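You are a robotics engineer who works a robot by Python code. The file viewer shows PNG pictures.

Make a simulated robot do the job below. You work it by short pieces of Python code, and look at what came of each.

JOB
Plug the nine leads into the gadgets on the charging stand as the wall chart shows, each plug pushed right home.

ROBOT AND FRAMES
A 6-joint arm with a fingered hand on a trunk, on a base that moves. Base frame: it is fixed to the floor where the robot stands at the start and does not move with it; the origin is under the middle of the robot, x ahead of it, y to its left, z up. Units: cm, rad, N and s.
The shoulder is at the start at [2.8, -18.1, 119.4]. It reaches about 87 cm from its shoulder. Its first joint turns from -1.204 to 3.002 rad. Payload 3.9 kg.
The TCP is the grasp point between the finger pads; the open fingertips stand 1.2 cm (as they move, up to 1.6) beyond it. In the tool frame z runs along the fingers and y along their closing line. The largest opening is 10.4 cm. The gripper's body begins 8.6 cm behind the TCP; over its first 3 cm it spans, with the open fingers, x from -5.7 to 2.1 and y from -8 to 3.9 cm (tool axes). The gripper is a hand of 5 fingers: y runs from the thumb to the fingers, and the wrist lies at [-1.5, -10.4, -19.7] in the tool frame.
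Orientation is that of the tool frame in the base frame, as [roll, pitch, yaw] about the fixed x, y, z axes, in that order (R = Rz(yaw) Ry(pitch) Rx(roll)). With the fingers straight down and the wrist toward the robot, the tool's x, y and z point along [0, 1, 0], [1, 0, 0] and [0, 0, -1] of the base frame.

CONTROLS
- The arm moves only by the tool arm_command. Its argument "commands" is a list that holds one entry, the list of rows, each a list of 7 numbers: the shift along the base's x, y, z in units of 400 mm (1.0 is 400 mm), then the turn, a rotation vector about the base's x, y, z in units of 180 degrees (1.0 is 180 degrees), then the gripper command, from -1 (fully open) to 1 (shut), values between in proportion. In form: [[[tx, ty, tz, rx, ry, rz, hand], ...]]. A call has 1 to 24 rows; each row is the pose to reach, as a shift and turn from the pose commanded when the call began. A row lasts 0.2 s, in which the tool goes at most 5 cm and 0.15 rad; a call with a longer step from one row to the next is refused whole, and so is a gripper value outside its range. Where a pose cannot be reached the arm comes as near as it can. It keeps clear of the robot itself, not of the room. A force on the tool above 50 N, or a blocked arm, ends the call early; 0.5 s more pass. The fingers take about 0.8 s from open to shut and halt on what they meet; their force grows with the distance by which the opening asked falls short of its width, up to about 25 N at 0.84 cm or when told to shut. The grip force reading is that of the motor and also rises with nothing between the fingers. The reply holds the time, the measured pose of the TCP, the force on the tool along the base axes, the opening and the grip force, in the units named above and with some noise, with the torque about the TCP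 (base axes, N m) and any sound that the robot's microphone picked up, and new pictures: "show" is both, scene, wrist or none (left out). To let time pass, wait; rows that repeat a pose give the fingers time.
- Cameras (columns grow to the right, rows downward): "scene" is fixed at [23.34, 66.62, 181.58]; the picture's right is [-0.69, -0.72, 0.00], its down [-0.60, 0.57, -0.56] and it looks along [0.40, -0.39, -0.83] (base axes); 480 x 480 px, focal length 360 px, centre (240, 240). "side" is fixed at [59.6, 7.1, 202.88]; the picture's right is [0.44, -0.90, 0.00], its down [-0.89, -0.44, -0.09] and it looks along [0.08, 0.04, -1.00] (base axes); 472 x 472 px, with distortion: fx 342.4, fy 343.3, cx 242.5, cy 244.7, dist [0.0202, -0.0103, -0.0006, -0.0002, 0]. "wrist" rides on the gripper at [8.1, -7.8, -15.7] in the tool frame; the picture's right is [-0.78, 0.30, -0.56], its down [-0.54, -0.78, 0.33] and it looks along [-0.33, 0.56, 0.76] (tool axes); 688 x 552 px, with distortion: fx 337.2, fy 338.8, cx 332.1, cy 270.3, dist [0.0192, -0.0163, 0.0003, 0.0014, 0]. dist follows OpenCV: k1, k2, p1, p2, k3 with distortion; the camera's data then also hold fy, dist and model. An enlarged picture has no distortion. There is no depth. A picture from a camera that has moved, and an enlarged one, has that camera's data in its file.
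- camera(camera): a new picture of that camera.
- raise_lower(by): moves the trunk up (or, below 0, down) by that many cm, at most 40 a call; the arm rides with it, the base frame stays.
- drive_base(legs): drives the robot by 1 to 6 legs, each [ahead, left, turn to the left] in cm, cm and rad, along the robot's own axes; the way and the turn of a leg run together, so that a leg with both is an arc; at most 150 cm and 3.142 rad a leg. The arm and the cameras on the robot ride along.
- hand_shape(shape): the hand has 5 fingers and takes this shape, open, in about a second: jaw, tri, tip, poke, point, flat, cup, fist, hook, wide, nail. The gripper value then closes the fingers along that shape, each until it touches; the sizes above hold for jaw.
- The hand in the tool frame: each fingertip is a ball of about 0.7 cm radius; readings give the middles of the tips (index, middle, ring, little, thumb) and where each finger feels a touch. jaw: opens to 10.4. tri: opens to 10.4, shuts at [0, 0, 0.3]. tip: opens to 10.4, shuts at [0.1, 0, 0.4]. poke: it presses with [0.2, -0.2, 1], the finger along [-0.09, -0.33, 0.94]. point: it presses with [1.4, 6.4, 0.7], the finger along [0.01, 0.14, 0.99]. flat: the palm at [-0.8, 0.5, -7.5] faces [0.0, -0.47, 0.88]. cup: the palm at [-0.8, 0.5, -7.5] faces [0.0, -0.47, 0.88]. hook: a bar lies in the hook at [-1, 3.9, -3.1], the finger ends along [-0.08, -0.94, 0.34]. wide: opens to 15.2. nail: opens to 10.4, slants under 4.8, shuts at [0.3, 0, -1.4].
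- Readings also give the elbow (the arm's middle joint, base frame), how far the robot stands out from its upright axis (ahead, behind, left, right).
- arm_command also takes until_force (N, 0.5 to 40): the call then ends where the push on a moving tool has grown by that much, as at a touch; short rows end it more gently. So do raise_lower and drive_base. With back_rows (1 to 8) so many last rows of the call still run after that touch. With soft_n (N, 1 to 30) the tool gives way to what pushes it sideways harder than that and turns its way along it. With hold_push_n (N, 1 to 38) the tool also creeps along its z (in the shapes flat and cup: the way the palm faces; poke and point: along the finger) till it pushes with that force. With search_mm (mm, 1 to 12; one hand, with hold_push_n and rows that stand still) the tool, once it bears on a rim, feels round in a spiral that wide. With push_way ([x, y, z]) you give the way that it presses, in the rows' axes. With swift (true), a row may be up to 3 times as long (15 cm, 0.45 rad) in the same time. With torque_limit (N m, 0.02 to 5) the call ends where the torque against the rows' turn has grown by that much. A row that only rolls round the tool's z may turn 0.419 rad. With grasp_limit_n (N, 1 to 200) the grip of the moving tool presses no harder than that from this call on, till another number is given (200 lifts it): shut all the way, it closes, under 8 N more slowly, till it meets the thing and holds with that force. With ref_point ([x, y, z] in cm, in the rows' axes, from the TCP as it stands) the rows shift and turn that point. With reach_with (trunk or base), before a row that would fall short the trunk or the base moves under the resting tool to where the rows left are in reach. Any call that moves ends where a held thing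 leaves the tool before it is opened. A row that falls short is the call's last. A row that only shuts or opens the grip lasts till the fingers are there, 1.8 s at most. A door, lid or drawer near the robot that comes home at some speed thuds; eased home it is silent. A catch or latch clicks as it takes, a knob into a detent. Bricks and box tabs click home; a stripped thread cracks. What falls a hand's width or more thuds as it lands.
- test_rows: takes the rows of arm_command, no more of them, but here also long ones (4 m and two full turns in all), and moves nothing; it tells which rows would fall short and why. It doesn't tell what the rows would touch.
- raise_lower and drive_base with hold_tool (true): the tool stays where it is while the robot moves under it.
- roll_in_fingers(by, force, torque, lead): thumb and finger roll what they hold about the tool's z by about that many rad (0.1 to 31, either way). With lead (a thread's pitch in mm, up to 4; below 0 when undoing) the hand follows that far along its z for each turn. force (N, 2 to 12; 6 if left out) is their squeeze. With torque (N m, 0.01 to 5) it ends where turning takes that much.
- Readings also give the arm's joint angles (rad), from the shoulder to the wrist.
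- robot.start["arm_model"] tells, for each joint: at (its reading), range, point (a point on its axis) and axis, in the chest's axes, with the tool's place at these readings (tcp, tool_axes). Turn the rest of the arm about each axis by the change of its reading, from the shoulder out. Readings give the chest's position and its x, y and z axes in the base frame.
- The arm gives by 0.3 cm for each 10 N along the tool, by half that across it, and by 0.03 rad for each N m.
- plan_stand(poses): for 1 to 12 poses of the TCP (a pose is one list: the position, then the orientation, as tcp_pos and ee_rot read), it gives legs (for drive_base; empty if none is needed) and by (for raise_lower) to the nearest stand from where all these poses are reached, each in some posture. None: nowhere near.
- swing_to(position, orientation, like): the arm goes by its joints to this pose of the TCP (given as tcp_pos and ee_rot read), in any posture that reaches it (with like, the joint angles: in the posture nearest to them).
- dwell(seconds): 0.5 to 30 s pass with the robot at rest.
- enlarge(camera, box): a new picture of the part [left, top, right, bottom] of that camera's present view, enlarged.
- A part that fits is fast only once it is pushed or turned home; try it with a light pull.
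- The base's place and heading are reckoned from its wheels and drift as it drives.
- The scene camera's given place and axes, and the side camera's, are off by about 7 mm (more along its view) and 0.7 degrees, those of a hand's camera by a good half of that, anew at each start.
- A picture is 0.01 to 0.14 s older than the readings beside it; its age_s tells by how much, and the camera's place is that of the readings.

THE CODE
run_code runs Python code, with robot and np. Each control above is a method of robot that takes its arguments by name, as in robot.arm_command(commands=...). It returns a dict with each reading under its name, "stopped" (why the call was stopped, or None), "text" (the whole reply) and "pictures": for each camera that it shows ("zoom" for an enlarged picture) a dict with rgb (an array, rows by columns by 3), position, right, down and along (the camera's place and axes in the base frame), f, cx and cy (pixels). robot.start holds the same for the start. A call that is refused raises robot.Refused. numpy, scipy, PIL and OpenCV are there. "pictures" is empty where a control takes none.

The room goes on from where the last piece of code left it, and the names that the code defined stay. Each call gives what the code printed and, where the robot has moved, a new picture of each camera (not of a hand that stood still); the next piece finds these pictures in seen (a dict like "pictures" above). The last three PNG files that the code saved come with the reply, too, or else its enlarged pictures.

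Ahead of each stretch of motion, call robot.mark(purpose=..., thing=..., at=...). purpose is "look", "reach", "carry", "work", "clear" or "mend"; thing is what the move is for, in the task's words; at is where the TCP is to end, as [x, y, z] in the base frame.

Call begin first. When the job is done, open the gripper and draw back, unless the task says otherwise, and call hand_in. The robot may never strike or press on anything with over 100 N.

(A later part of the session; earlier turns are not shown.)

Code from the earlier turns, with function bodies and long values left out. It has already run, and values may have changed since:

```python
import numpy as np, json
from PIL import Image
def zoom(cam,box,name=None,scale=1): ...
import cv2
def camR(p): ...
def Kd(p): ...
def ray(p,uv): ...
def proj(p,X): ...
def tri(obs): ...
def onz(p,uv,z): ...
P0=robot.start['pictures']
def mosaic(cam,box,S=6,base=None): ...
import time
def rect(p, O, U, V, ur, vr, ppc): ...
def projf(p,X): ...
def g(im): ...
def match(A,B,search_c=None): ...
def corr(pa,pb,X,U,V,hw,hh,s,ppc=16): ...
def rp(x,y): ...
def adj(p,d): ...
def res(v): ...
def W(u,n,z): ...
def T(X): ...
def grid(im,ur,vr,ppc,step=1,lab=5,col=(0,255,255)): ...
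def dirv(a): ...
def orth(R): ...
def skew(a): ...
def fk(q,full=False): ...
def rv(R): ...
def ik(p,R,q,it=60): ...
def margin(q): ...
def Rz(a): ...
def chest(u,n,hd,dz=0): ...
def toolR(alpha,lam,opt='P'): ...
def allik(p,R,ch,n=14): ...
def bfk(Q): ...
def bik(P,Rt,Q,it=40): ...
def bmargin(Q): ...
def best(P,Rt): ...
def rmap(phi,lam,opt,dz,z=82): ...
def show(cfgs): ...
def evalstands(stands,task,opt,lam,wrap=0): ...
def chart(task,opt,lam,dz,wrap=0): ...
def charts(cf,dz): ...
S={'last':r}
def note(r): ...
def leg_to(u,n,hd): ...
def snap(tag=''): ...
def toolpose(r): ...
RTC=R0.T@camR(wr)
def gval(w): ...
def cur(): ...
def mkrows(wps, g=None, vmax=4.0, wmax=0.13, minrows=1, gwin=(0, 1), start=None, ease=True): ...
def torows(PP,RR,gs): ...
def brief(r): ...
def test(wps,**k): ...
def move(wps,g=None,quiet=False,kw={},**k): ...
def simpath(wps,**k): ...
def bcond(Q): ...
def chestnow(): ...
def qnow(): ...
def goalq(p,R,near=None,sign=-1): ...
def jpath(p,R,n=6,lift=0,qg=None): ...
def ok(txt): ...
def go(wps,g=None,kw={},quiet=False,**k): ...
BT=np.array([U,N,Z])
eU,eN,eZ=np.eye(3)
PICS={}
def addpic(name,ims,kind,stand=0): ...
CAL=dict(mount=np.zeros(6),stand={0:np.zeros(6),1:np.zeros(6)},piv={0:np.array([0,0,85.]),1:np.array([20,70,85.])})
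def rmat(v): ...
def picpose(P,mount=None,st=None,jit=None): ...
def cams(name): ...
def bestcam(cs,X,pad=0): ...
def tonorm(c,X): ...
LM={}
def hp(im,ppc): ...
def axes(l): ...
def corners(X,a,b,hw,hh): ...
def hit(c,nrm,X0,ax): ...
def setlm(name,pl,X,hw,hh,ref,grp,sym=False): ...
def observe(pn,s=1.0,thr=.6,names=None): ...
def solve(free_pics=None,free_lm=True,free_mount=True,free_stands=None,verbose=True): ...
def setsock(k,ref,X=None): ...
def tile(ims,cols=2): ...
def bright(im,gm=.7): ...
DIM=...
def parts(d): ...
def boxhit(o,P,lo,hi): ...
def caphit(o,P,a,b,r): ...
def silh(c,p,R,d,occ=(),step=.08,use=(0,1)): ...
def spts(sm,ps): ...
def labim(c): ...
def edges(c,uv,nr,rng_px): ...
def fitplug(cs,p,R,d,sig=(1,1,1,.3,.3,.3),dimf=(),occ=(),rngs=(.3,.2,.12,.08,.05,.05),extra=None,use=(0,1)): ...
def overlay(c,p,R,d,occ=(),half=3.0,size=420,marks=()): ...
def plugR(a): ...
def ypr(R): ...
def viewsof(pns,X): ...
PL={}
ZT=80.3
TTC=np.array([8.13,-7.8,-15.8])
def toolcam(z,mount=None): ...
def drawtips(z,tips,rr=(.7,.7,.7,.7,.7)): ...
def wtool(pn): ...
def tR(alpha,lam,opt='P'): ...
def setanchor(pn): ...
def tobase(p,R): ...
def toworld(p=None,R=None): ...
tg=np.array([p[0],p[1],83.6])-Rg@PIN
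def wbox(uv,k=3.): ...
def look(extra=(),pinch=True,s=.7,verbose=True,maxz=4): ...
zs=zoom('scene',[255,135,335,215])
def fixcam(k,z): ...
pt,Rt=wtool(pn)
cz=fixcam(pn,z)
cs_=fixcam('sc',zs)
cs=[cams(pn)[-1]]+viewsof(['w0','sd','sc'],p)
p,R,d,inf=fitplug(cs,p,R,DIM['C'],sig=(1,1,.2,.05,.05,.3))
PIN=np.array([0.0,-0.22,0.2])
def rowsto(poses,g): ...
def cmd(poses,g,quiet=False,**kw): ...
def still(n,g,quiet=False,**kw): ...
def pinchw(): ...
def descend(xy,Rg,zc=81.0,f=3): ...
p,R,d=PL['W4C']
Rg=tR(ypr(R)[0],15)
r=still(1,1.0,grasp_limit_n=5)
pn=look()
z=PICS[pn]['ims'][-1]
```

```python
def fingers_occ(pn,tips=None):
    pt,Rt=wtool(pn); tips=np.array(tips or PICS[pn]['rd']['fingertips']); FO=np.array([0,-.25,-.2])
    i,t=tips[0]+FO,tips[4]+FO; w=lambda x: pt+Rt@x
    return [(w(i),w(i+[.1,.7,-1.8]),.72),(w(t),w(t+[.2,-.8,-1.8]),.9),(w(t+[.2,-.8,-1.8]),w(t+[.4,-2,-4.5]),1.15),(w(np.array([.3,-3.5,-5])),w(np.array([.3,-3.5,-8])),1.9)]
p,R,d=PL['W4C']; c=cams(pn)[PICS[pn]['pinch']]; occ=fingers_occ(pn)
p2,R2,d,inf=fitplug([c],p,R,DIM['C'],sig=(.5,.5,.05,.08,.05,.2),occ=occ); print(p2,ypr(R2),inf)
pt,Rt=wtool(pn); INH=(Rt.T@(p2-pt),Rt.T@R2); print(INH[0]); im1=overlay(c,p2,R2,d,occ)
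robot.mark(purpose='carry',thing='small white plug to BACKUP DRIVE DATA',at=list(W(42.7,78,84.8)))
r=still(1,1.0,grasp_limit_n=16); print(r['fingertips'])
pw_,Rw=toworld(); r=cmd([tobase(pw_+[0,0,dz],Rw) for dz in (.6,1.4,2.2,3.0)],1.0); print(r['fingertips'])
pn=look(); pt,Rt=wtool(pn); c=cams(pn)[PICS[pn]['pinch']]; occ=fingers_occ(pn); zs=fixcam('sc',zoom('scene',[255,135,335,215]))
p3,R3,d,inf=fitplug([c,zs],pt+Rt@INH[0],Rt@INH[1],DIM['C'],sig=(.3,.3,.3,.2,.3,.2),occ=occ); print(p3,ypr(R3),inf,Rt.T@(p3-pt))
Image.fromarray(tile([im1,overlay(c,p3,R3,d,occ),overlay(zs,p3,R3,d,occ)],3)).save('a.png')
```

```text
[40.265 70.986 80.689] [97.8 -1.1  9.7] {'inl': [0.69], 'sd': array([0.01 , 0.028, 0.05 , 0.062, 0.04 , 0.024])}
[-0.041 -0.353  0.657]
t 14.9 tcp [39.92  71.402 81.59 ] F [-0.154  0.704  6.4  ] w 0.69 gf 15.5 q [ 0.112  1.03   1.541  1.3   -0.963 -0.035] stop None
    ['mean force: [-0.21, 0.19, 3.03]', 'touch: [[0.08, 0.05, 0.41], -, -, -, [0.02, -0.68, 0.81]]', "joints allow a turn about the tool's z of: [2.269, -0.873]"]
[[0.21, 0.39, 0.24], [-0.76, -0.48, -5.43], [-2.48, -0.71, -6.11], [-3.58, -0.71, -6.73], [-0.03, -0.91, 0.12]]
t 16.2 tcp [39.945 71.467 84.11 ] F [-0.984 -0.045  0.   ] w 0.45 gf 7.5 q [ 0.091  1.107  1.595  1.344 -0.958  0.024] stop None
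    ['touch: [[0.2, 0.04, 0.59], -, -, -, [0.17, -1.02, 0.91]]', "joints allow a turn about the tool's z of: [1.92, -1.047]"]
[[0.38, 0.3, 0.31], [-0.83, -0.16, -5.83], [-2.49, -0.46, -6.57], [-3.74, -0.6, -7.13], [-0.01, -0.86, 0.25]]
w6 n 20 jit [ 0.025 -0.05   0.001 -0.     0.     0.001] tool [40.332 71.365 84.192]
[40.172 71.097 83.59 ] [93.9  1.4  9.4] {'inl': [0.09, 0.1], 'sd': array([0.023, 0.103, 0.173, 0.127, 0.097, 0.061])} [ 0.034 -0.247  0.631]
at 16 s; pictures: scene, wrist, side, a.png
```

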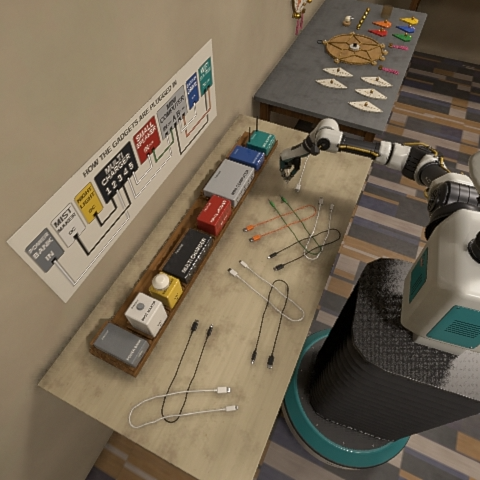

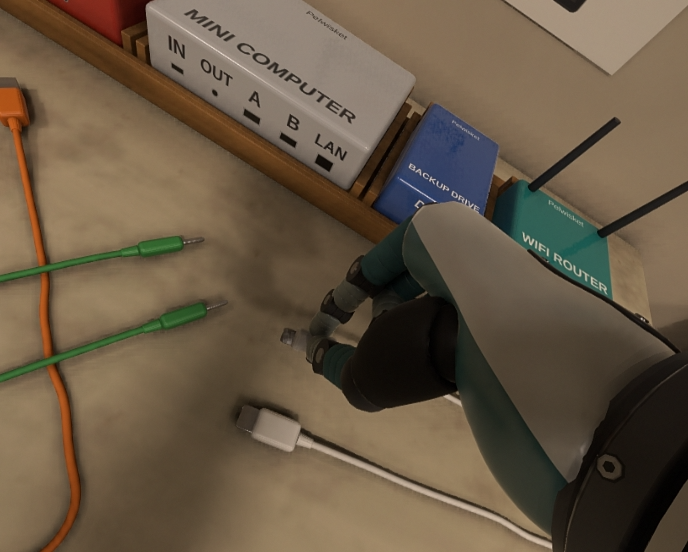

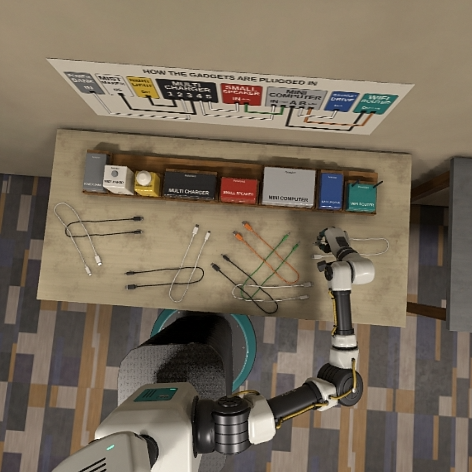

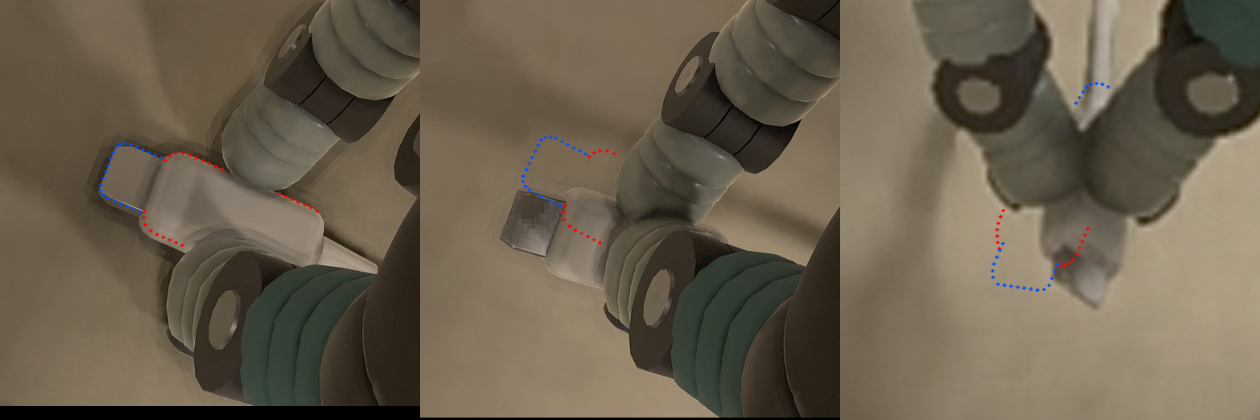

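```python
robot.mark(purpose='mend',thing='small white plug that rolled in the pinch',at=list(W(40,71.3,81.8)))
pw_,Rw=toworld(); r=cmd([tobase(pw_-[0,0,dz],Rw) for dz in (.6,1.2,1.7,1.95,2.15,2.3)],1.0,until_force=2)
r=still(2,gval(2.4)); print(r['fingertips'])
pn=look(); pt,Rt=wtool(pn); c=cams(pn)[PICS[pn]['pinch']]; occ=fingers_occ(pn); zs=fixcam('sc',zoom('scene',[255,135,335,215]))
p,R,d=PL['W4C']
p3,R3,d,inf=fitplug([c,zs],p,R,DIM['C'],sig=(.5,.5,.1,.1,.1,.3),occ=occ,rngs=(.6,.5,.4,.3,.2,.1,.06,.05)); print(p3,ypr(R3),inf,Rt.T@(p3-pt))
Image.fromarray(tile([overlay(c,p3,R3,d,occ,size=520),overlay(zs,p3,R3,d,occ,size=520)],2)).save('a.png')
```

```text
t 17.0 tcp [39.963 71.513 84.15 ] F [-0.016 -0.316 -0.8  ] w 0.0 gf 8.7 q [ 0.094  1.105  1.593  1.344 -0.96   0.023] stop stopped in row 2: the held thing left the tool; the commanded pose is now the measured one
    ["joints allow a turn about the tool's z of: [1.92, -1.047]", 'stopped in row 2: the held thing left the tool; the commanded pose is now the measured one']
t 18.4 tcp [39.96  71.504 84.12 ] F [-0.009  1.077  0.3  ] w 2.1 gf 0.2 q [ 0.094  1.105  1.593  1.344 -0.96   0.023] stop None
    ['mean force: [-0.12, 0.05, -0.05]', "joints allow a turn about the tool's z of: [1.92, -1.047]"]
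[[0.03, 1.87, 0.46], [-0.84, -0.38, -4.71], [-2.47, -0.69, -5.69], [-3.64, -0.74, -6.22], [0.07, -2.0, 0.37]]
w7 n 20 jit [ 0.027 -0.049 -0.002 -0.     0.001  0.001] tool [40.351 71.4   84.198]
[40.6   70.694 80.725] [94.3 -0.4  3.6] {'inl': [0.27, 0.15], 'sd': array([0.027, 0.029, 0.06 , 0.093, 0.05 , 0.026])} [-1.031 -0.739  3.318]
at 18 s; pictures: scene, wrist, side, a.png
```

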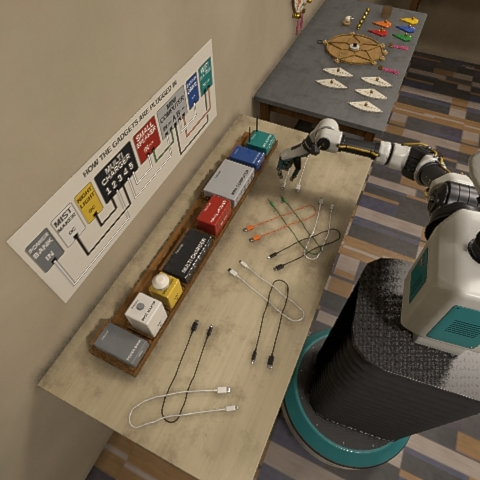

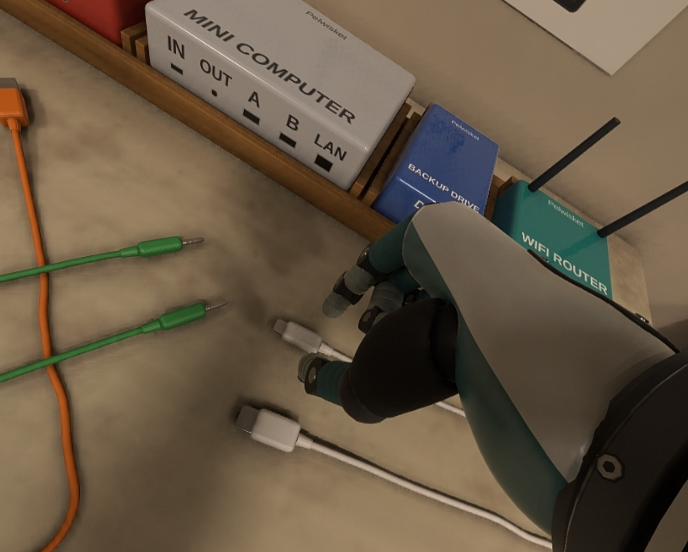

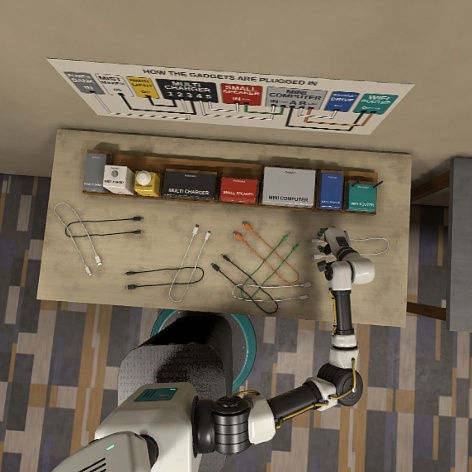

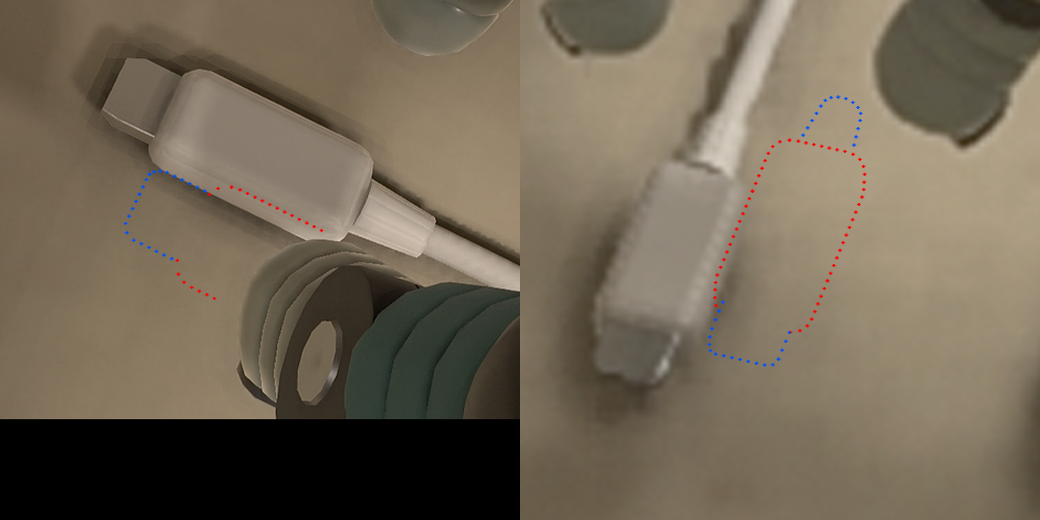

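```python
def gradim(c):
    if 'gx' not in c:
        lab=cv2.GaussianBlur(labim(c),(0,0),max(1,c['f']/30*.04/1.0 if c['f']<0 else 1.5)); c['gx']=cv2.Sobel(lab,cv2.CV_32F,1,0,ksize=3)/8; c['gy']=cv2.Sobel(lab,cv2.CV_32F,0,1,ksize=3)/8
    return c['gx'],c['gy']
def coarse(cs,p,R,d,rad=1.5,yaws=(-20,-10,0,10,20),occ=(),step=.08,axes_=(eU,eN),rax=eZ):
    gs=np.arange(-rad,rad+1e-6,step); D=np.array([axes_[0]*a+axes_[1]*b for a in gs for b in gs]); bestv=(-1,)
    for y in yaws:
        Ry=rmat(np.radians(y)*np.array(rax))@R; tot=np.zeros(len(D))
        for c in cs:
            sm=silh(c,p,Ry,d,(),step=.2); P=spts(sm,parts(d))@Ry.T+p; gx,gy=gradim(c)
            sc_=c['f']/((p-c['position'])@c['along'])
            uv=(projf(c,(P[None]+D[:,None]).reshape(-1,3))-.5).reshape(len(D),len(P),2).astype(np.float32)
            a=cv2.remap(gx,uv[...,0],uv[...,1],cv2.INTER_LINEAR)*sm[None,:,4:5]+cv2.remap(gy,uv[...,0],uv[...,1],cv2.INTER_LINEAR)*sm[None,:,5:6]
            tot+=np.sqrt(np.minimum(np.linalg.norm(a,axis=2),5)).mean(1)
        i=tot.argmax()
        if tot[i]>bestv[0]: bestv=(tot[i],p+D[i],Ry)
    return bestv[1],bestv[2]
def ontable(cs,p,a,ty,occ=(),rad=1.5,yaws=range(-18,19,6)):
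    p=np.array([p[0],p[1],ZT+DIM[ty]['h']/2+.02]); p,R=coarse(cs,p,plugR(a),DIM[ty],rad,yaws)
    return fitplug(cs,p,R,DIM[ty],sig=(.3,.3,.06,.06,.04,.15),occ=occ,rngs=(.15,.1,.08,.05,.05))
p,R,d,inf=ontable([c,zs],[40.2,71.2],95,'C',occ); print(p,ypr(R),inf['inl']); PL['W4C']=(p,R,d)
PINS={'tip':np.array([0.0,-0.22,0.2]),'nail':np.array([0.27,-0.33,-1.7])}; PIN=PINS['nail']
robot.mark(purpose='mend',thing='small white plug, new grip with the nails',at=list(W(39.5,71.6,79.6)))
r=note(robot.hand_shape(shape='nail')); S['g']=-1.
Rg=tR(ypr(R)[0],8); tg=np.array([p[0],p[1],85.0])-Rg@PIN
pb,Rb=tobase(tg,Rg); PP,RR,gs=mkrows([(pb,Rb)],minrows=5); r=cmd(list(zip(PP[1:],RR[1:]))+[(pb,Rb)]*2,[gval(2.3)]*7); print(r['fingertips'])
r=descend(p-R[:,0]*.1,Rg,zc=81.1); print(r['fingertips'])
pn=look(); z=PICS[pn]['ims'][-1]; Image.fromarray(tile([bright(z['rgb']),zoom('scene',[262,152,312,202])['rgb']])).save('a.png')
```

```text
[39.686 71.785 80.734] [95.8  1.8  2.6] [0.55, 0.63]
t 21.5 tcp [39.308 72.145 83.19 ] F [ 1.677 -0.655  0.6  ] w 2.37 gf 0.1 q [ 0.105  1.014  1.66   1.079 -1.002  0.119] stop None
    ['mean force: [-0.27, -0.12, 0.03]', "joints allow a turn about the tool's z of: [2.094, -1.222]"]
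[[0.32, 1.65, -1.43], [-0.91, -0.44, -4.78], [-2.47, -0.69, -5.69], [-3.64, -0.74, -6.22], [0.18, -1.96, -1.5]]
t 24.6 tcp [39.417 72.231 79.41 ] F [-0.284  0.648  1.1  ] w 2.28 gf 0.1 q [ 0.131  0.908  1.571  1.025 -0.991  0.028] stop stopped in row 13: the force on the tool changed by as much as was asked; the commanded pose now lies on the row's line, as far along as the tool got
    ['touch: [[0.1, 1.86, -0.73], -, -, -, -]', "joints allow a turn about the tool's z of: [2.618, -1.047]", "stopped in row 13: the force on the tool changed by as much as was asked; the commanded pose now lies on the row's line, as far along as the tool got"]
pinch at [39.818 71.798 81.208]
[[0.18, 1.93, -1.37], [-0.96, -0.4, -4.64], [-2.51, -0.68, -5.45], [-3.64, -0.74, -6.22], [0.2, -1.93, -1.53]]
w8 n 16 jit [-0.055  0.047  0.02  -0.001  0.001  0.001] tool [39.718 72.194 79.335]
at 25 s; pictures: scene, wrist, side, a.png
```

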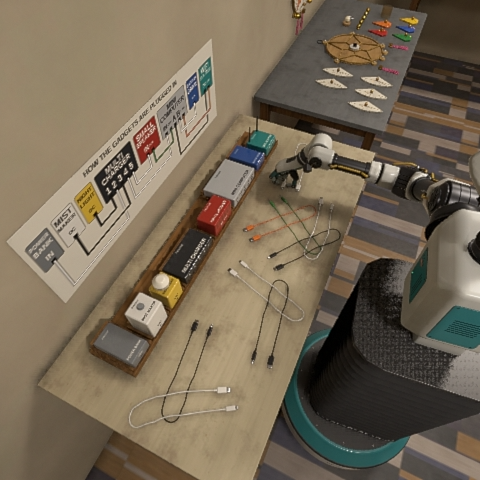

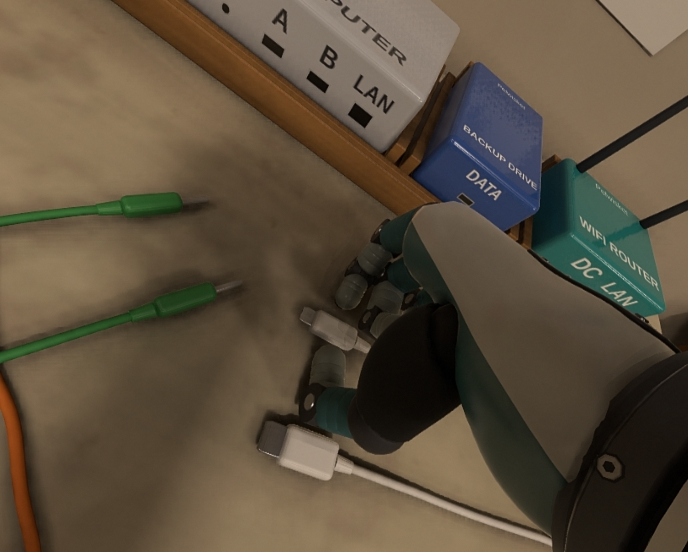

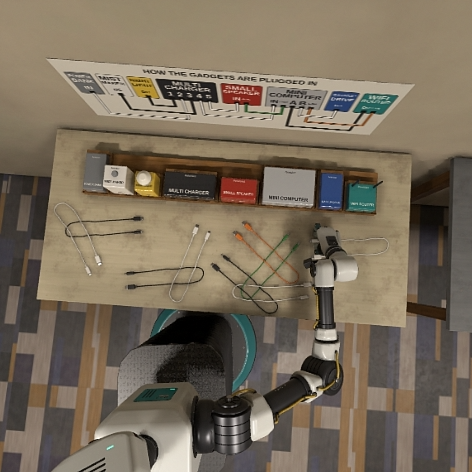

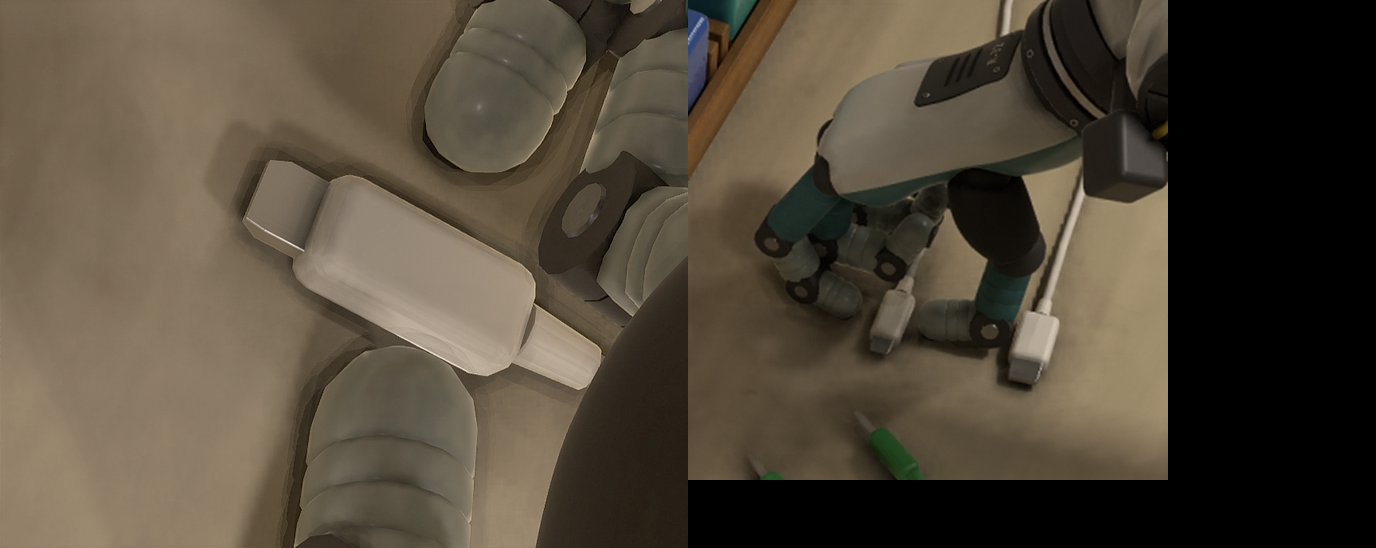

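```python
r=still(4,1.0,grasp_limit_n=5,hold_push_n=3); print(r['fingertips'])
pn=look(); pt,Rt=wtool(pn); c=cams(pn)[PICS[pn]['pinch']]; zs=fixcam('sc',zoom('scene',[255,135,335,215]))
def fingers_occ(pn,tips=None):
    pt,Rt=wtool(pn); rd=PICS[pn]['rd']; tips=np.array(tips or rd['fingertips']); FO=np.array([0,-.25,-.2])
    i,t=tips[0]+FO,tips[4]+FO; w=lambda x: pt+Rt@np.array(x)
    if rd['shape']=='nail': return [(w(i),w(i+[.1,1.6,-1.]),.72),(w(t),w(t+[.1,-2.2,-1.1]),.9),(w([.3,-3.5,-5]),w([.3,-3.5,-8]),2.0)]
    return [(w(i),w(i+[.1,.7,-1.8]),.72),(w(t),w(t+[.2,-.8,-1.8]),.9),(w(t+[.2,-.8,-1.8]),w(t+[.4,-2,-4.5]),1.15),(w([.3,-3.5,-5]),w([.3,-3.5,-8]),1.9)]
occ=fingers_occ(pn); p,R,d=PL['W4C']; p,R=coarse([c,zs],p,R,d,.6,(-6,0,6))
p3,R3,d,inf=fitplug([c,zs],p,R,d,sig=(.3,.3,.2,.2,.1,.2),occ=occ,rngs=(.15,.1,.08,.05,.05)); print(p3,ypr(R3),inf,Rt.T@(p3-pt))
Image.fromarray(tile([overlay(c,p3,R3,d,occ,size=520),overlay(zs,p3,R3,d,occ,size=520)],2)).save('a.png')
```

```text
t 26.6 tcp [39.326 72.191 79.18 ] F [ 0.972 -0.809  4.6  ] w 0.86 gf 5.2 q [ 0.131  0.908  1.569  1.025 -0.988  0.026] stop None
    ['mean force: [-0.19, -0.13, 2.37]', 'touch: [[0.18, 0.63, -1.01], -, -, -, [0.17, -0.77, -1.31]]', "joints allow a turn about the tool's z of: [2.618, -1.047]"]
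[[0.42, 0.99, -1.36], [-0.76, -0.38, -5.59], [-2.49, -0.75, -6.31], [-3.55, -0.71, -6.82], [0.35, -1.33, -1.55]]
w9 n 16 jit [ 0.027 -0.073  0.056  0.    -0.002  0.001] tool [39.75  72.14  79.281]
[39.625 71.727 80.843] [96.9  0.4 15.7] {'inl': [0.6, 0.77], 'sd': array([0.02 , 0.017, 0.032, 0.049, 0.015, 0.012])} [ 0.377 -0.399 -1.524]
at 27 s; pictures: scene, wrist, side, a.png
```

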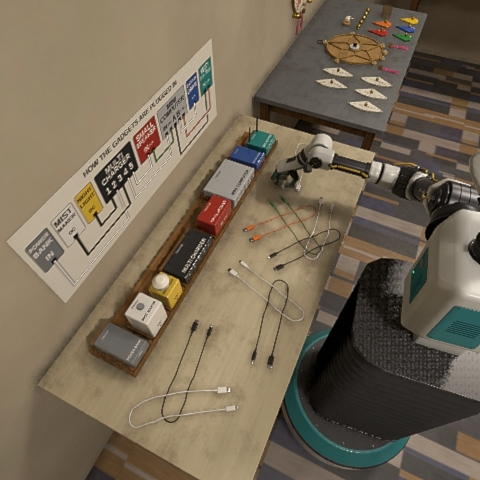

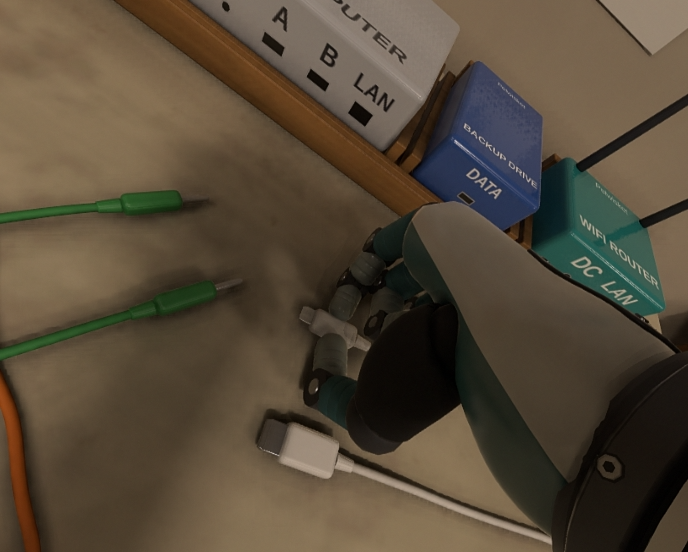

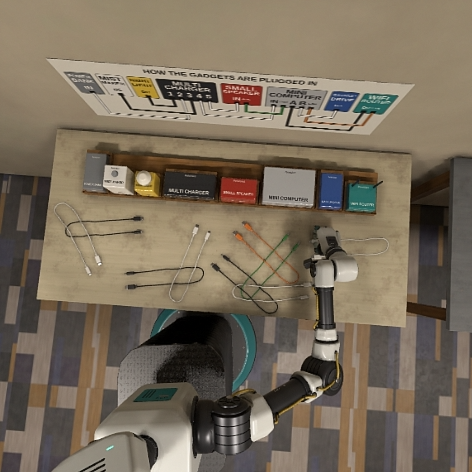

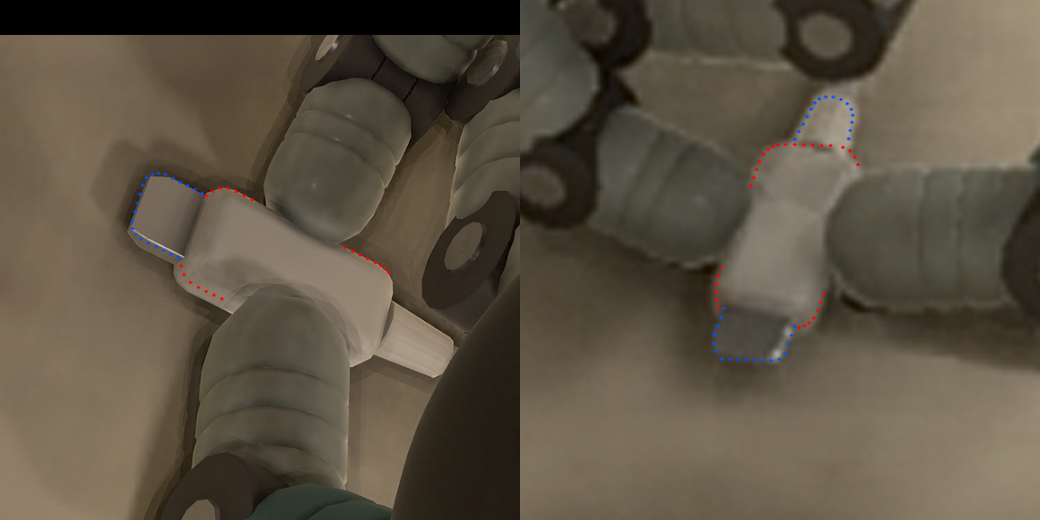

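```python
INH=(Rt.T@(p3-pt),Rt.T@R3)
robot.mark(purpose='carry',thing='small white plug to BACKUP DRIVE DATA',at=list(W(42.7,78,82.8)))
pw_,Rw=toworld(); r=cmd([tobase(pw_+[0,0,dz],Rw) for dz in (.6,1.4,2.2,3.0,3.6)],1.0); print(r['fingertips'])
pn=look(); pt,Rt=wtool(pn); c=cams(pn)[PICS[pn]['pinch']]; occ=fingers_occ(pn); zs=fixcam('sc',zoom('scene',[255,130,335,210]))
p3,R3,d,inf=fitplug([c,zs],pt+Rt@INH[0],Rt@INH[1],DIM['C'],sig=(.3,.3,.3,.2,.3,.2),occ=occ); print(p3,ypr(R3),inf,Rt.T@(p3-pt))
Image.fromarray(tile([overlay(c,p3,R3,d,occ,size=600,half=2.5),overlay(zs,p3,R3,d,occ,size=600,half=2.5)],2)).save('a.png')
```

```text
t 27.9 tcp [39.092 72.197 82.81 ] F [ 0.498  0.45  -0.3  ] w 0.77 gf 5.2 q [ 0.117  0.993  1.642  1.077 -1.011  0.103] stop None
    ['touch: [[0.33, 0.5, -1.27], -, -, -, [0.28, -0.72, -1.4]]', "joints allow a turn about the tool's z of: [2.094, -1.222]"]
[[0.42, 0.99, -1.28], [-0.72, -0.26, -5.71], [-2.54, -0.57, -6.37], [-3.6, -0.62, -6.96], [0.35, -1.33, -1.55]]
w10 n 16 jit [ 0.029 -0.03  -0.    -0.001 -0.001  0.002] tool [39.569 72.133 82.7  ]
[39.503 71.766 84.114] [98.2  2.5  9.7] {'inl': [0.58, 0.64], 'sd': array([0.021, 0.023, 0.028, 0.067, 0.015, 0.013])} [ 0.307 -0.364 -1.383]
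at 28 s; pictures: scene, wrist, side, a.png
```

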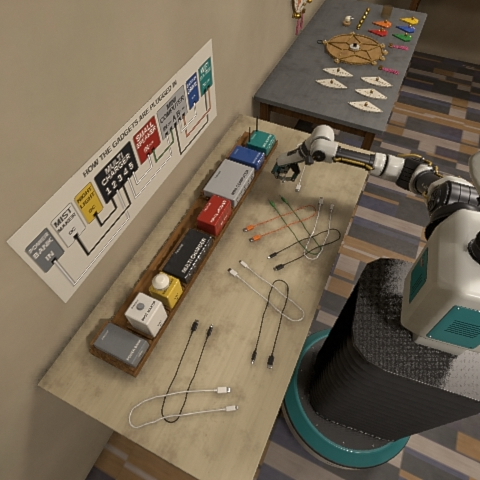

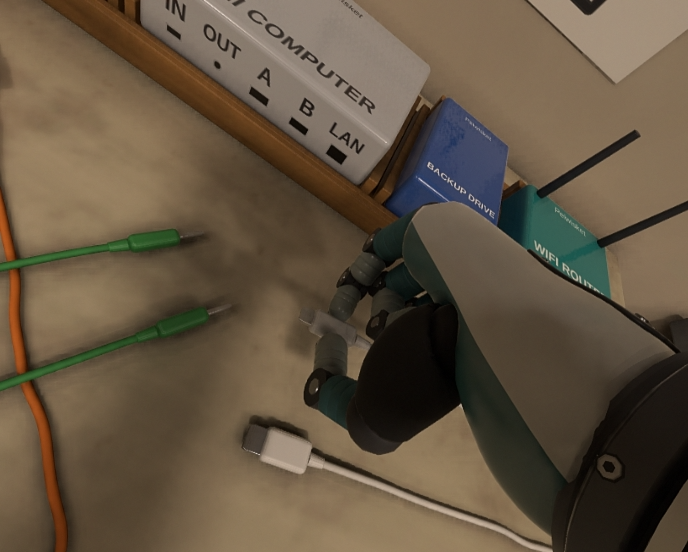

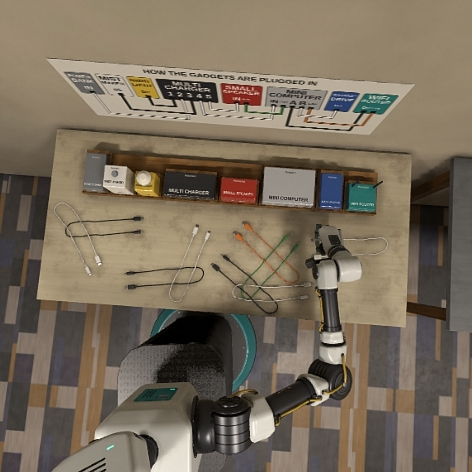

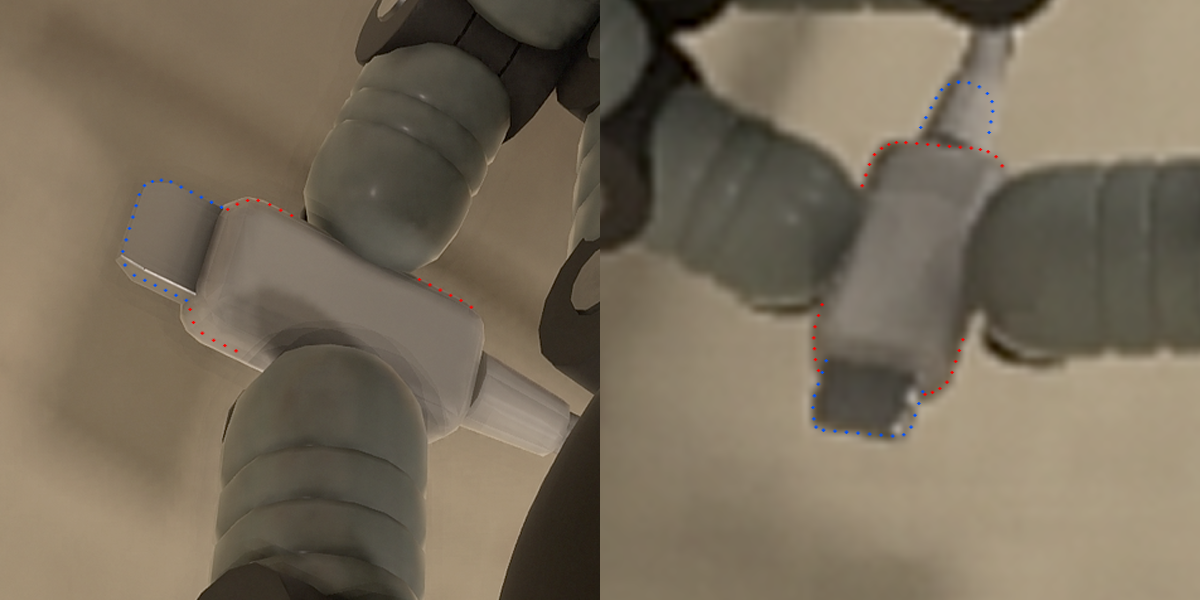

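```python
def labim(c):
    if 'lab2' not in c:
        a=np.log(c['rgb'].astype(np.float32)+12); a=cv2.GaussianBlur(a,(0,0),1.0)
        c['lab2']=np.dstack([a.mean(2)*22,(a[...,0]-a[...,2])*110,(a[...,1]-(a[...,0]+a[...,2])/2)*110]).astype(np.float32)
    return c['lab2']
def chroma(c):
    l=labim(c); return np.clip(np.dstack([(l[...,0]-np.median(l[...,0]))*8+128,(l[...,1]-np.median(l[...,1]))*5+128,(l[...,2]-np.median(l[...,2]))*5+128]),0,255).astype(np.uint8)
ims=[]
cs=[cams('w7')[PICS['w7']['pinch']],cams('w8')[PICS['w8']['pinch']]]; p,R,d=PL['W4C']
for c_,pn_ in zip(cs,('w7','w8')):
    oc=fingers_occ(pn_)
    p1,R1,d1,inf=fitplug([c_],p,plugR(95.8),DIM['C'],sig=(.3,.3,.01,.003,.003,.1),occ=oc,rngs=(.2,.15,.1),dimf=())
    p1,R1,d1,inf=fitplug([c_],p1,R1,DIM['C'],sig=(.3,.3,.01,.003,.003,.1),occ=oc,rngs=(.12,.1,.07,.05,.04),dimf=('L','w','h','r','ml','mw','mh','ch'))
    print(p1,ypr(R1),{a:round(float(b),2) for a,b in d1.items()},inf['inl']); ims.append(overlay(c_,p1,R1,d1,oc,size=560,half=2.5))
ims+=[chroma(cs[1]),chroma(c)]
Image.fromarray(tile(ims,2)).save('a.png')
```

```text
[39.657 71.746 80.735] [94.6  0.   0. ] {'L': 2.58, 'w': 1.24, 'h': 0.77, 'r': 0.28, 'ml': 0.66, 'mw': 0.79, 'mh': 0.25, 'rnd': 0.0, 'ch': 0.08} [0.84]
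[39.663 71.746 80.735] [95.  0.  0.] {'L': 2.55, 'w': 1.22, 'h': 0.77, 'r': 0.26, 'ml': 0.66, 'mw': 0.83, 'mh': 0.25, 'rnd': 0.0, 'ch': 0.08} [0.97]
at 28 s; pictures: a.png
```

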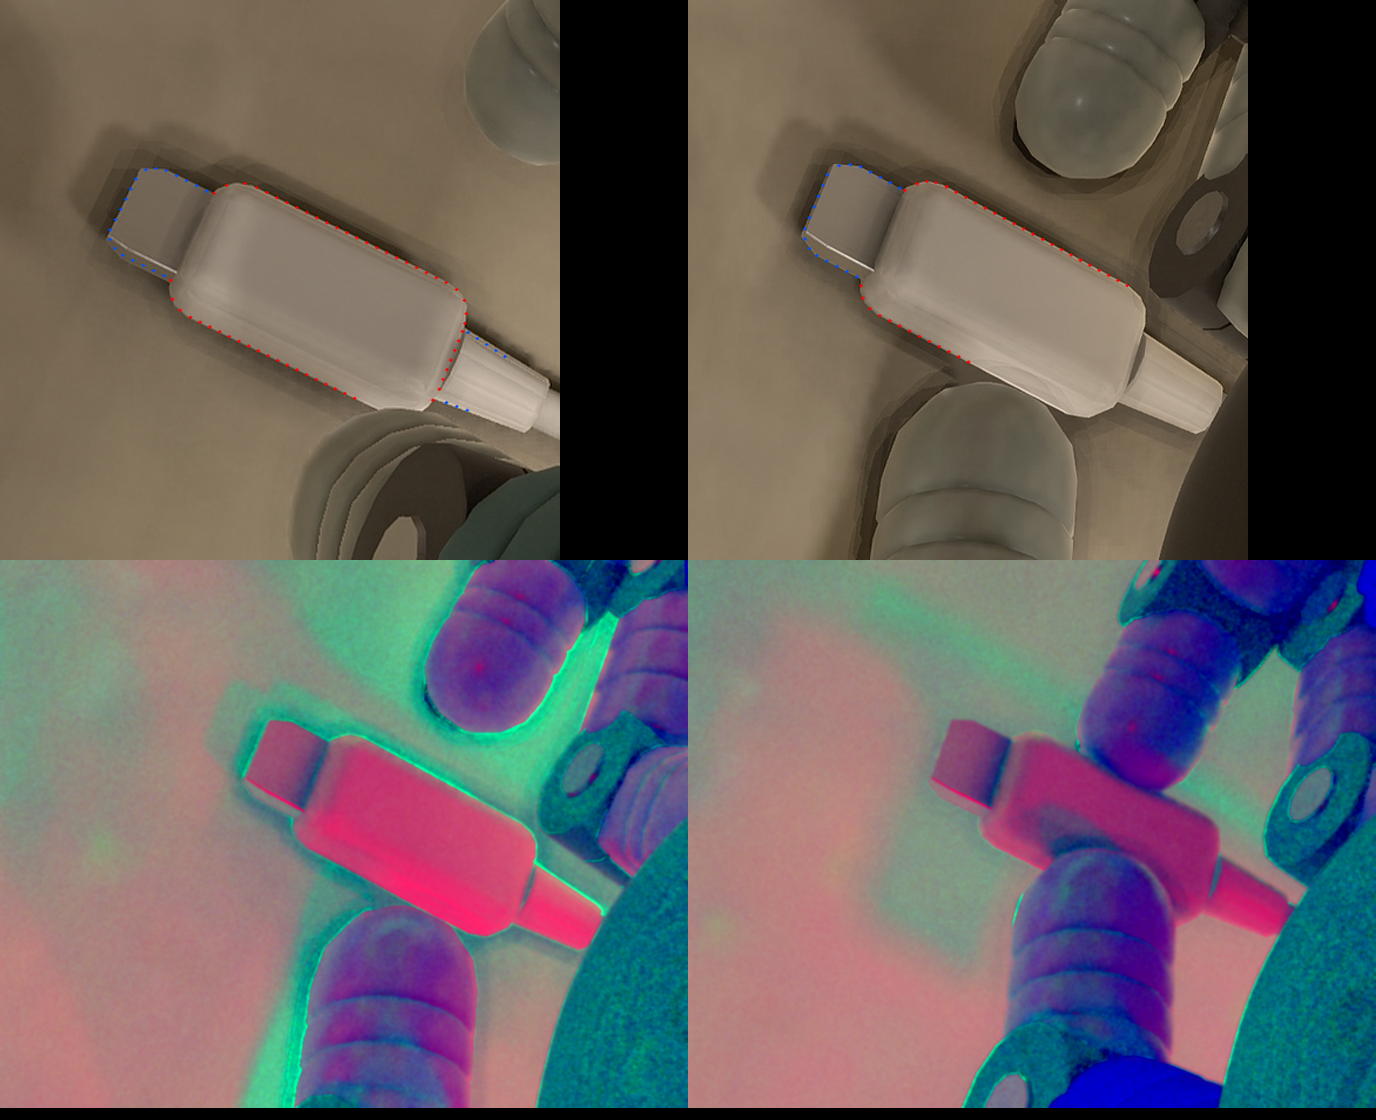

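```python
DIM['C'].update(L=2.56,w=1.22,h=.78,r=.27,ml=.66,mw=.82,mh=.25,ch=.08)
pn='w10'; pt,Rt=wtool(pn); c=cams(pn)[PICS[pn]['pinch']]; occ=fingers_occ(pn); ims=[]
for cs in ([c],[zs],[c,zs]):
    p4,R4,d,inf=fitplug(cs,p3,R3,DIM['C'],sig=(.2,.2,.2,.3,.3,.2),occ=occ,rngs=(.15,.12,.1,.07,.05,.04)); print(p4,ypr(R4),inf['inl'],np.degrees(inf['sd'][3:]),Rt.T@(p4-pt))
    ims.append(overlay(cs[0],p4,R4,d,occ,size=450,half=2.2))
Image.fromarray(tile(ims,3)).save('a.png')
```

```text
[39.449 71.722 84.125] [99.   4.2  0.9] [0.94] [4.23  2.055 1.326] [ 0.366 -0.402 -1.385]
[39.503 71.755 84.096] [97.7  3.8  8.5] [0.73] [5.112 0.917 1.222] [ 0.305 -0.374 -1.364]
[39.449 71.713 84.142] [98.8  3.9  1.6] [0.87, 0.59] [3.169 0.755 0.575] [ 0.369 -0.411 -1.402]
at 28 s; pictures: a.png
```

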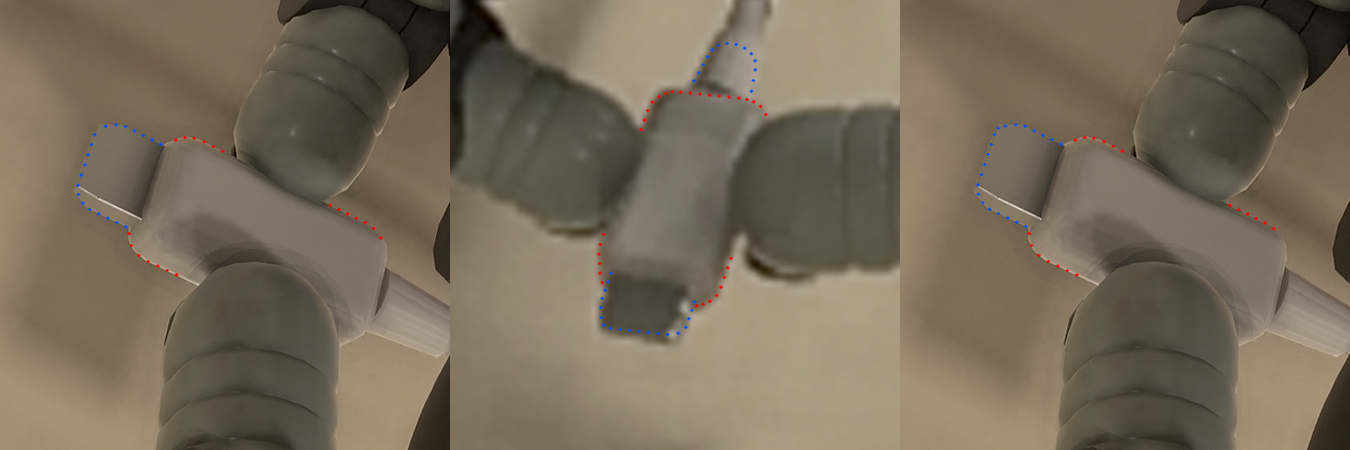

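```python
INH=(Rt.T@(p4-pt),Rt.T@R4); S['ty']='C'
def toolfor(pp,Rp):
    R=Rp@INH[1].T; return np.array(pp)-R@INH[0],R
def plugnow():
    p,R=toworld(); return p+R@INH[0],R@INH[1]
def tipof(p,R): d=DIM[S['ty']]; return p+R[:,0]*(d['L']/2+d['ml'])
def front(sock,gap,R=None):
    d=DIM[S['ty']]; R=plugR(0) if R is None else R
    return LM['s_'+sock]['X']-eN*gap-R[:,0]*(d['L']/2+d['ml'])
def carrypath(sock,gap=2.0,hump=1.0,via=None,n=6,wrap=0):
    p,R=plugnow(); pe=front(sock,gap); a0=ypr(R)[0]+wrap; Rrel=plugR(a0).T@R; out=[]
    c1=p+(pe-p)*.3 if via is None else np.array(via,float); c2=pe-eN*min(4,np.linalg.norm(pe-p)*.35)
    for t in np.linspace(0,1,n+1)[1:]:
        pp=(1-t)**3*p+3*t*(1-t)**2*c1+3*t*t*(1-t)*c2+t**3*pe; pp[2]+=hump*np.sin(np.pi*t)
        out.append(tobase(*toolfor(pp,plugR(a0*(1-t))@rmat(rv(Rrel)*(1-t)))))
    return out
def inhand(pn,fixed=(),sig=(.2,.2,.15,.12,.2,.15),rngs=(.2,.15,.12,.1,.07,.05,.04),search=0):
    global INH
    pt,Rt=wtool(pn); cs=[cams(pn)[PICS[pn]['pinch']]]; occ=fingers_occ(pn); p,R=pt+Rt@INH[0],Rt@INH[1]; d=DIM[S['ty']]
    if search: p,R=coarse(cs,p,R,d,search,(-8,-4,0,4,8),axes_=(R[:,0],R[:,1]),rax=R[:,2],step=.05)
    for k in fixed:
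        c0=fixcam(k,P0['side' if k=='sd' else 'scene']); uv=projf(c0,p)[0]; n_=472 if k=='sd' else 480
        l,t=np.clip(np.round(uv-40),0,n_-80).astype(int); cs.append(fixcam(k,zoom('side' if k=='sd' else 'scene',[int(l),int(t),int(l+80),int(t+80)])))
    p,R,d,inf=fitplug(cs,p,R,d,sig=sig,occ=occ,rngs=rngs); INH=(Rt.T@(p-pt),Rt.T@R); S['cs']=cs
    print('plug',p,ypr(R),'tip',tipof(p,R),'inl',inf['inl'],'sd',inf['sd'][:3],np.degrees(inf['sd'][3:]).round(1),'inhand',INH[0])
    return p,R,[overlay(c_,p,R,d,occ,size=440,half=2.6) for c_ in cs]
wps=carrypath('DATA'); Q=simpath(wps); print(bcond(Q).max())
r=go(wps,1.0); print(r['fingertips'])
pn=look(); p,R,ims=inhand(pn,('sd',)); print('socket',LM['s_DATA']['X'])
ims.append(cv2.resize(zoom('scene',[230,120,310,200])['rgb'],(440,440)))
Image.fromarray(tile(ims,3)).save('a.png')
```

```text
rows 14 err 0.0001 margin 0.44 min|j6| 1.01 maxstep 0.17 end [ 0.758  0.374  0.962 -0.381 -1.572  1.513]
-0.2346781891442355
t 31.0 tcp [43.059 78.893 82.96 ] F [ 0.186 -0.073 -0.3  ] w 0.85 gf 5.1 q [ 0.757  0.372  0.97  -0.387 -1.581  1.508] stop None
    ['touch: [[0.24, 0.5, -1.28], -, -, -, [0.17, -0.76, -1.36]]', "joints allow a turn about the tool's z of: [0.524, -2.618]"]
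[[0.3, 0.99, -1.41], [-0.72, -0.26, -5.71], [-2.47, -0.46, -6.4], [-3.67, -0.58, -6.9], [0.14, -1.29, -1.56]]
w11 n 5 jit [ 0.253 -0.3    0.08  -0.002 -0.001 -0.001] tool [43.875 78.47  82.883]
plug [43.438 78.635 84.248] [-0.8 -5.7  1.5] tip [43.465 80.565 84.056] inl [0.94, 0.25] sd [0.031 0.037 0.075] [4.  2.7 1.4] inhand [ 0.24  -0.401 -1.366]
socket [43.043 82.833 84.287]
at 31 s; pictures: scene, wrist, side, a.png
```

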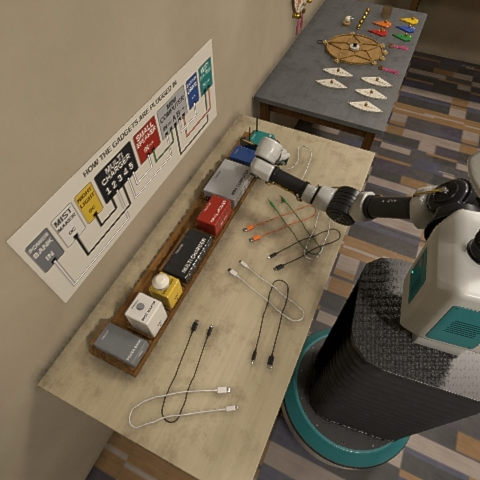

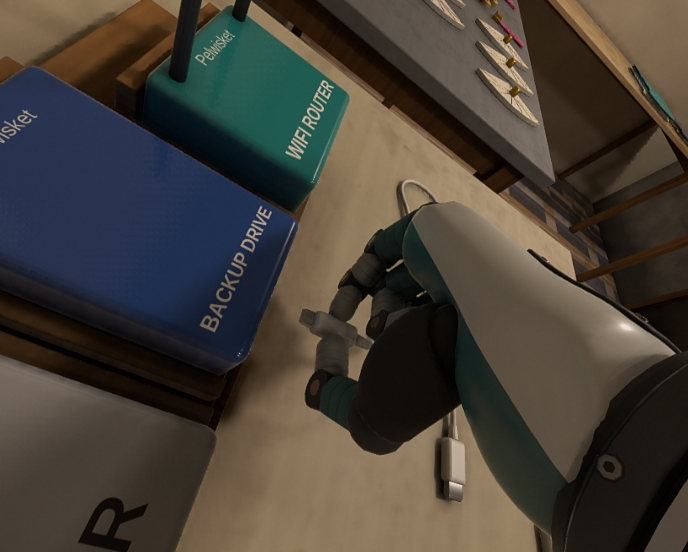

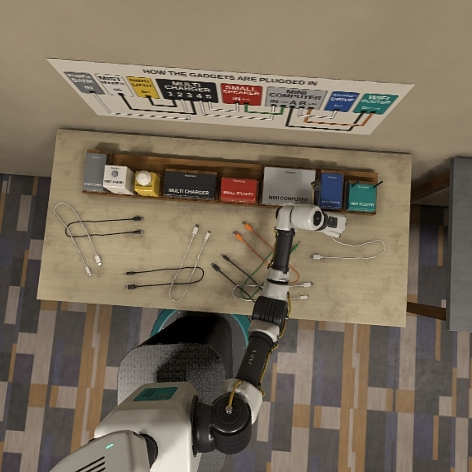

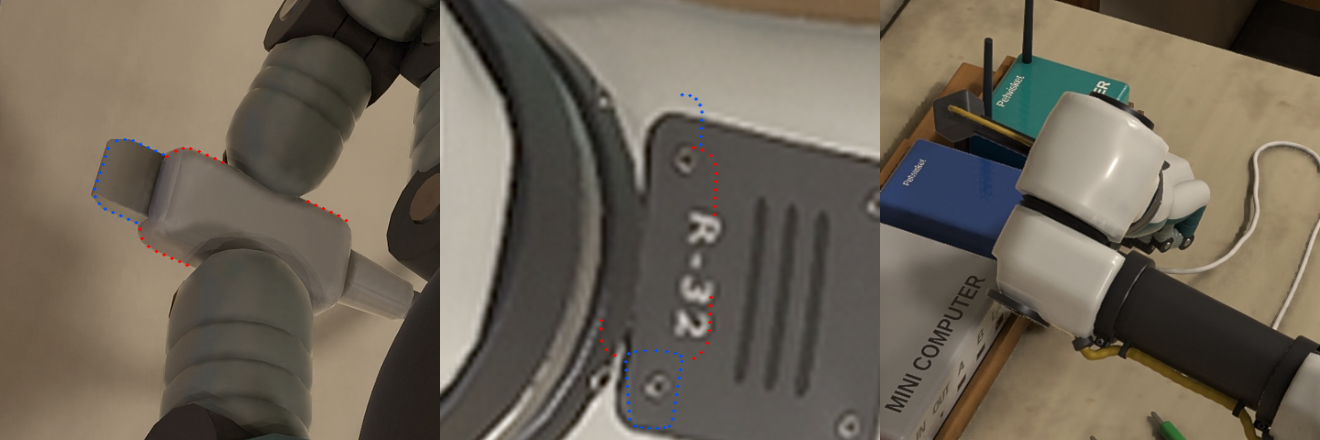

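```python
t0=time.time()
solve(); print(time.time()-t0)
for k in ('DATA','PBB','RLAN','C1'): print(k,LM['s_'+k]['X'])
print(list(PICS['w11']['obs']))
```

```text
mount [ 0.211 -0.084  0.212 -0.     0.001  0.004] {1: array([ 0.499,  0.057,  0.012,  0.   , -0.   , -0.008])}
sd 25 rms 0.007 jit [-0.135  0.183 -0.773 -0.004  0.001 -0.008]
sc 61 rms 0.009 jit [-0.05  -0.155  0.801  0.009 -0.006  0.007]
w0 7 rms 0.003 jit [ 0.003 -0.01  -0.007 -0.     0.    -0.001]
w1 31 rms 0.004 jit [ 0.03  -0.018  0.052  0.001  0.     0.   ]
w2 26 rms 0.003 jit [-0.015  0.    -0.043 -0.001  0.001 -0.001]
w3 17 rms 0.004 jit [-0.026  0.067 -0.064 -0.    -0.    -0.001]
w4 20 rms 0.002 jit [-0.004 -0.04   0.085 -0.     0.     0.   ]
w5 20 rms 0.003 jit [ 0.011  0.059  0.076  0.001  0.001 -0.003]
w6 20 rms 0.001 jit [ 0.014 -0.025 -0.035 -0.    -0.     0.001]
w7 20 rms 0.001 jit [ 0.016 -0.023 -0.039 -0.     0.     0.001]
w8 16 rms 0.002 jit [-0.065  0.062 -0.027 -0.     0.001  0.001]
w9 16 rms 0.002 jit [ 0.017 -0.058  0.008  0.001 -0.002  0.001]
w10 16 rms 0.001 jit [ 0.014 -0.01  -0.042 -0.001 -0.001  0.002]
w11 5 rms 0.001 jit [ 0.01  -0.015  0.037  0.    -0.    -0.   ]
6.095614194869995
DATA [43.086 83.051 84.248]
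PBB [31.492 83.045 84.251]
RLAN [55.223 83.058 84.252]
C1 [-11.695  83.046  84.251]
['tDR1', 'tDR2', 'tRO0', 'tRO1', 'tRO2']
at 31 s; pictures: none, as the robot has not moved
```

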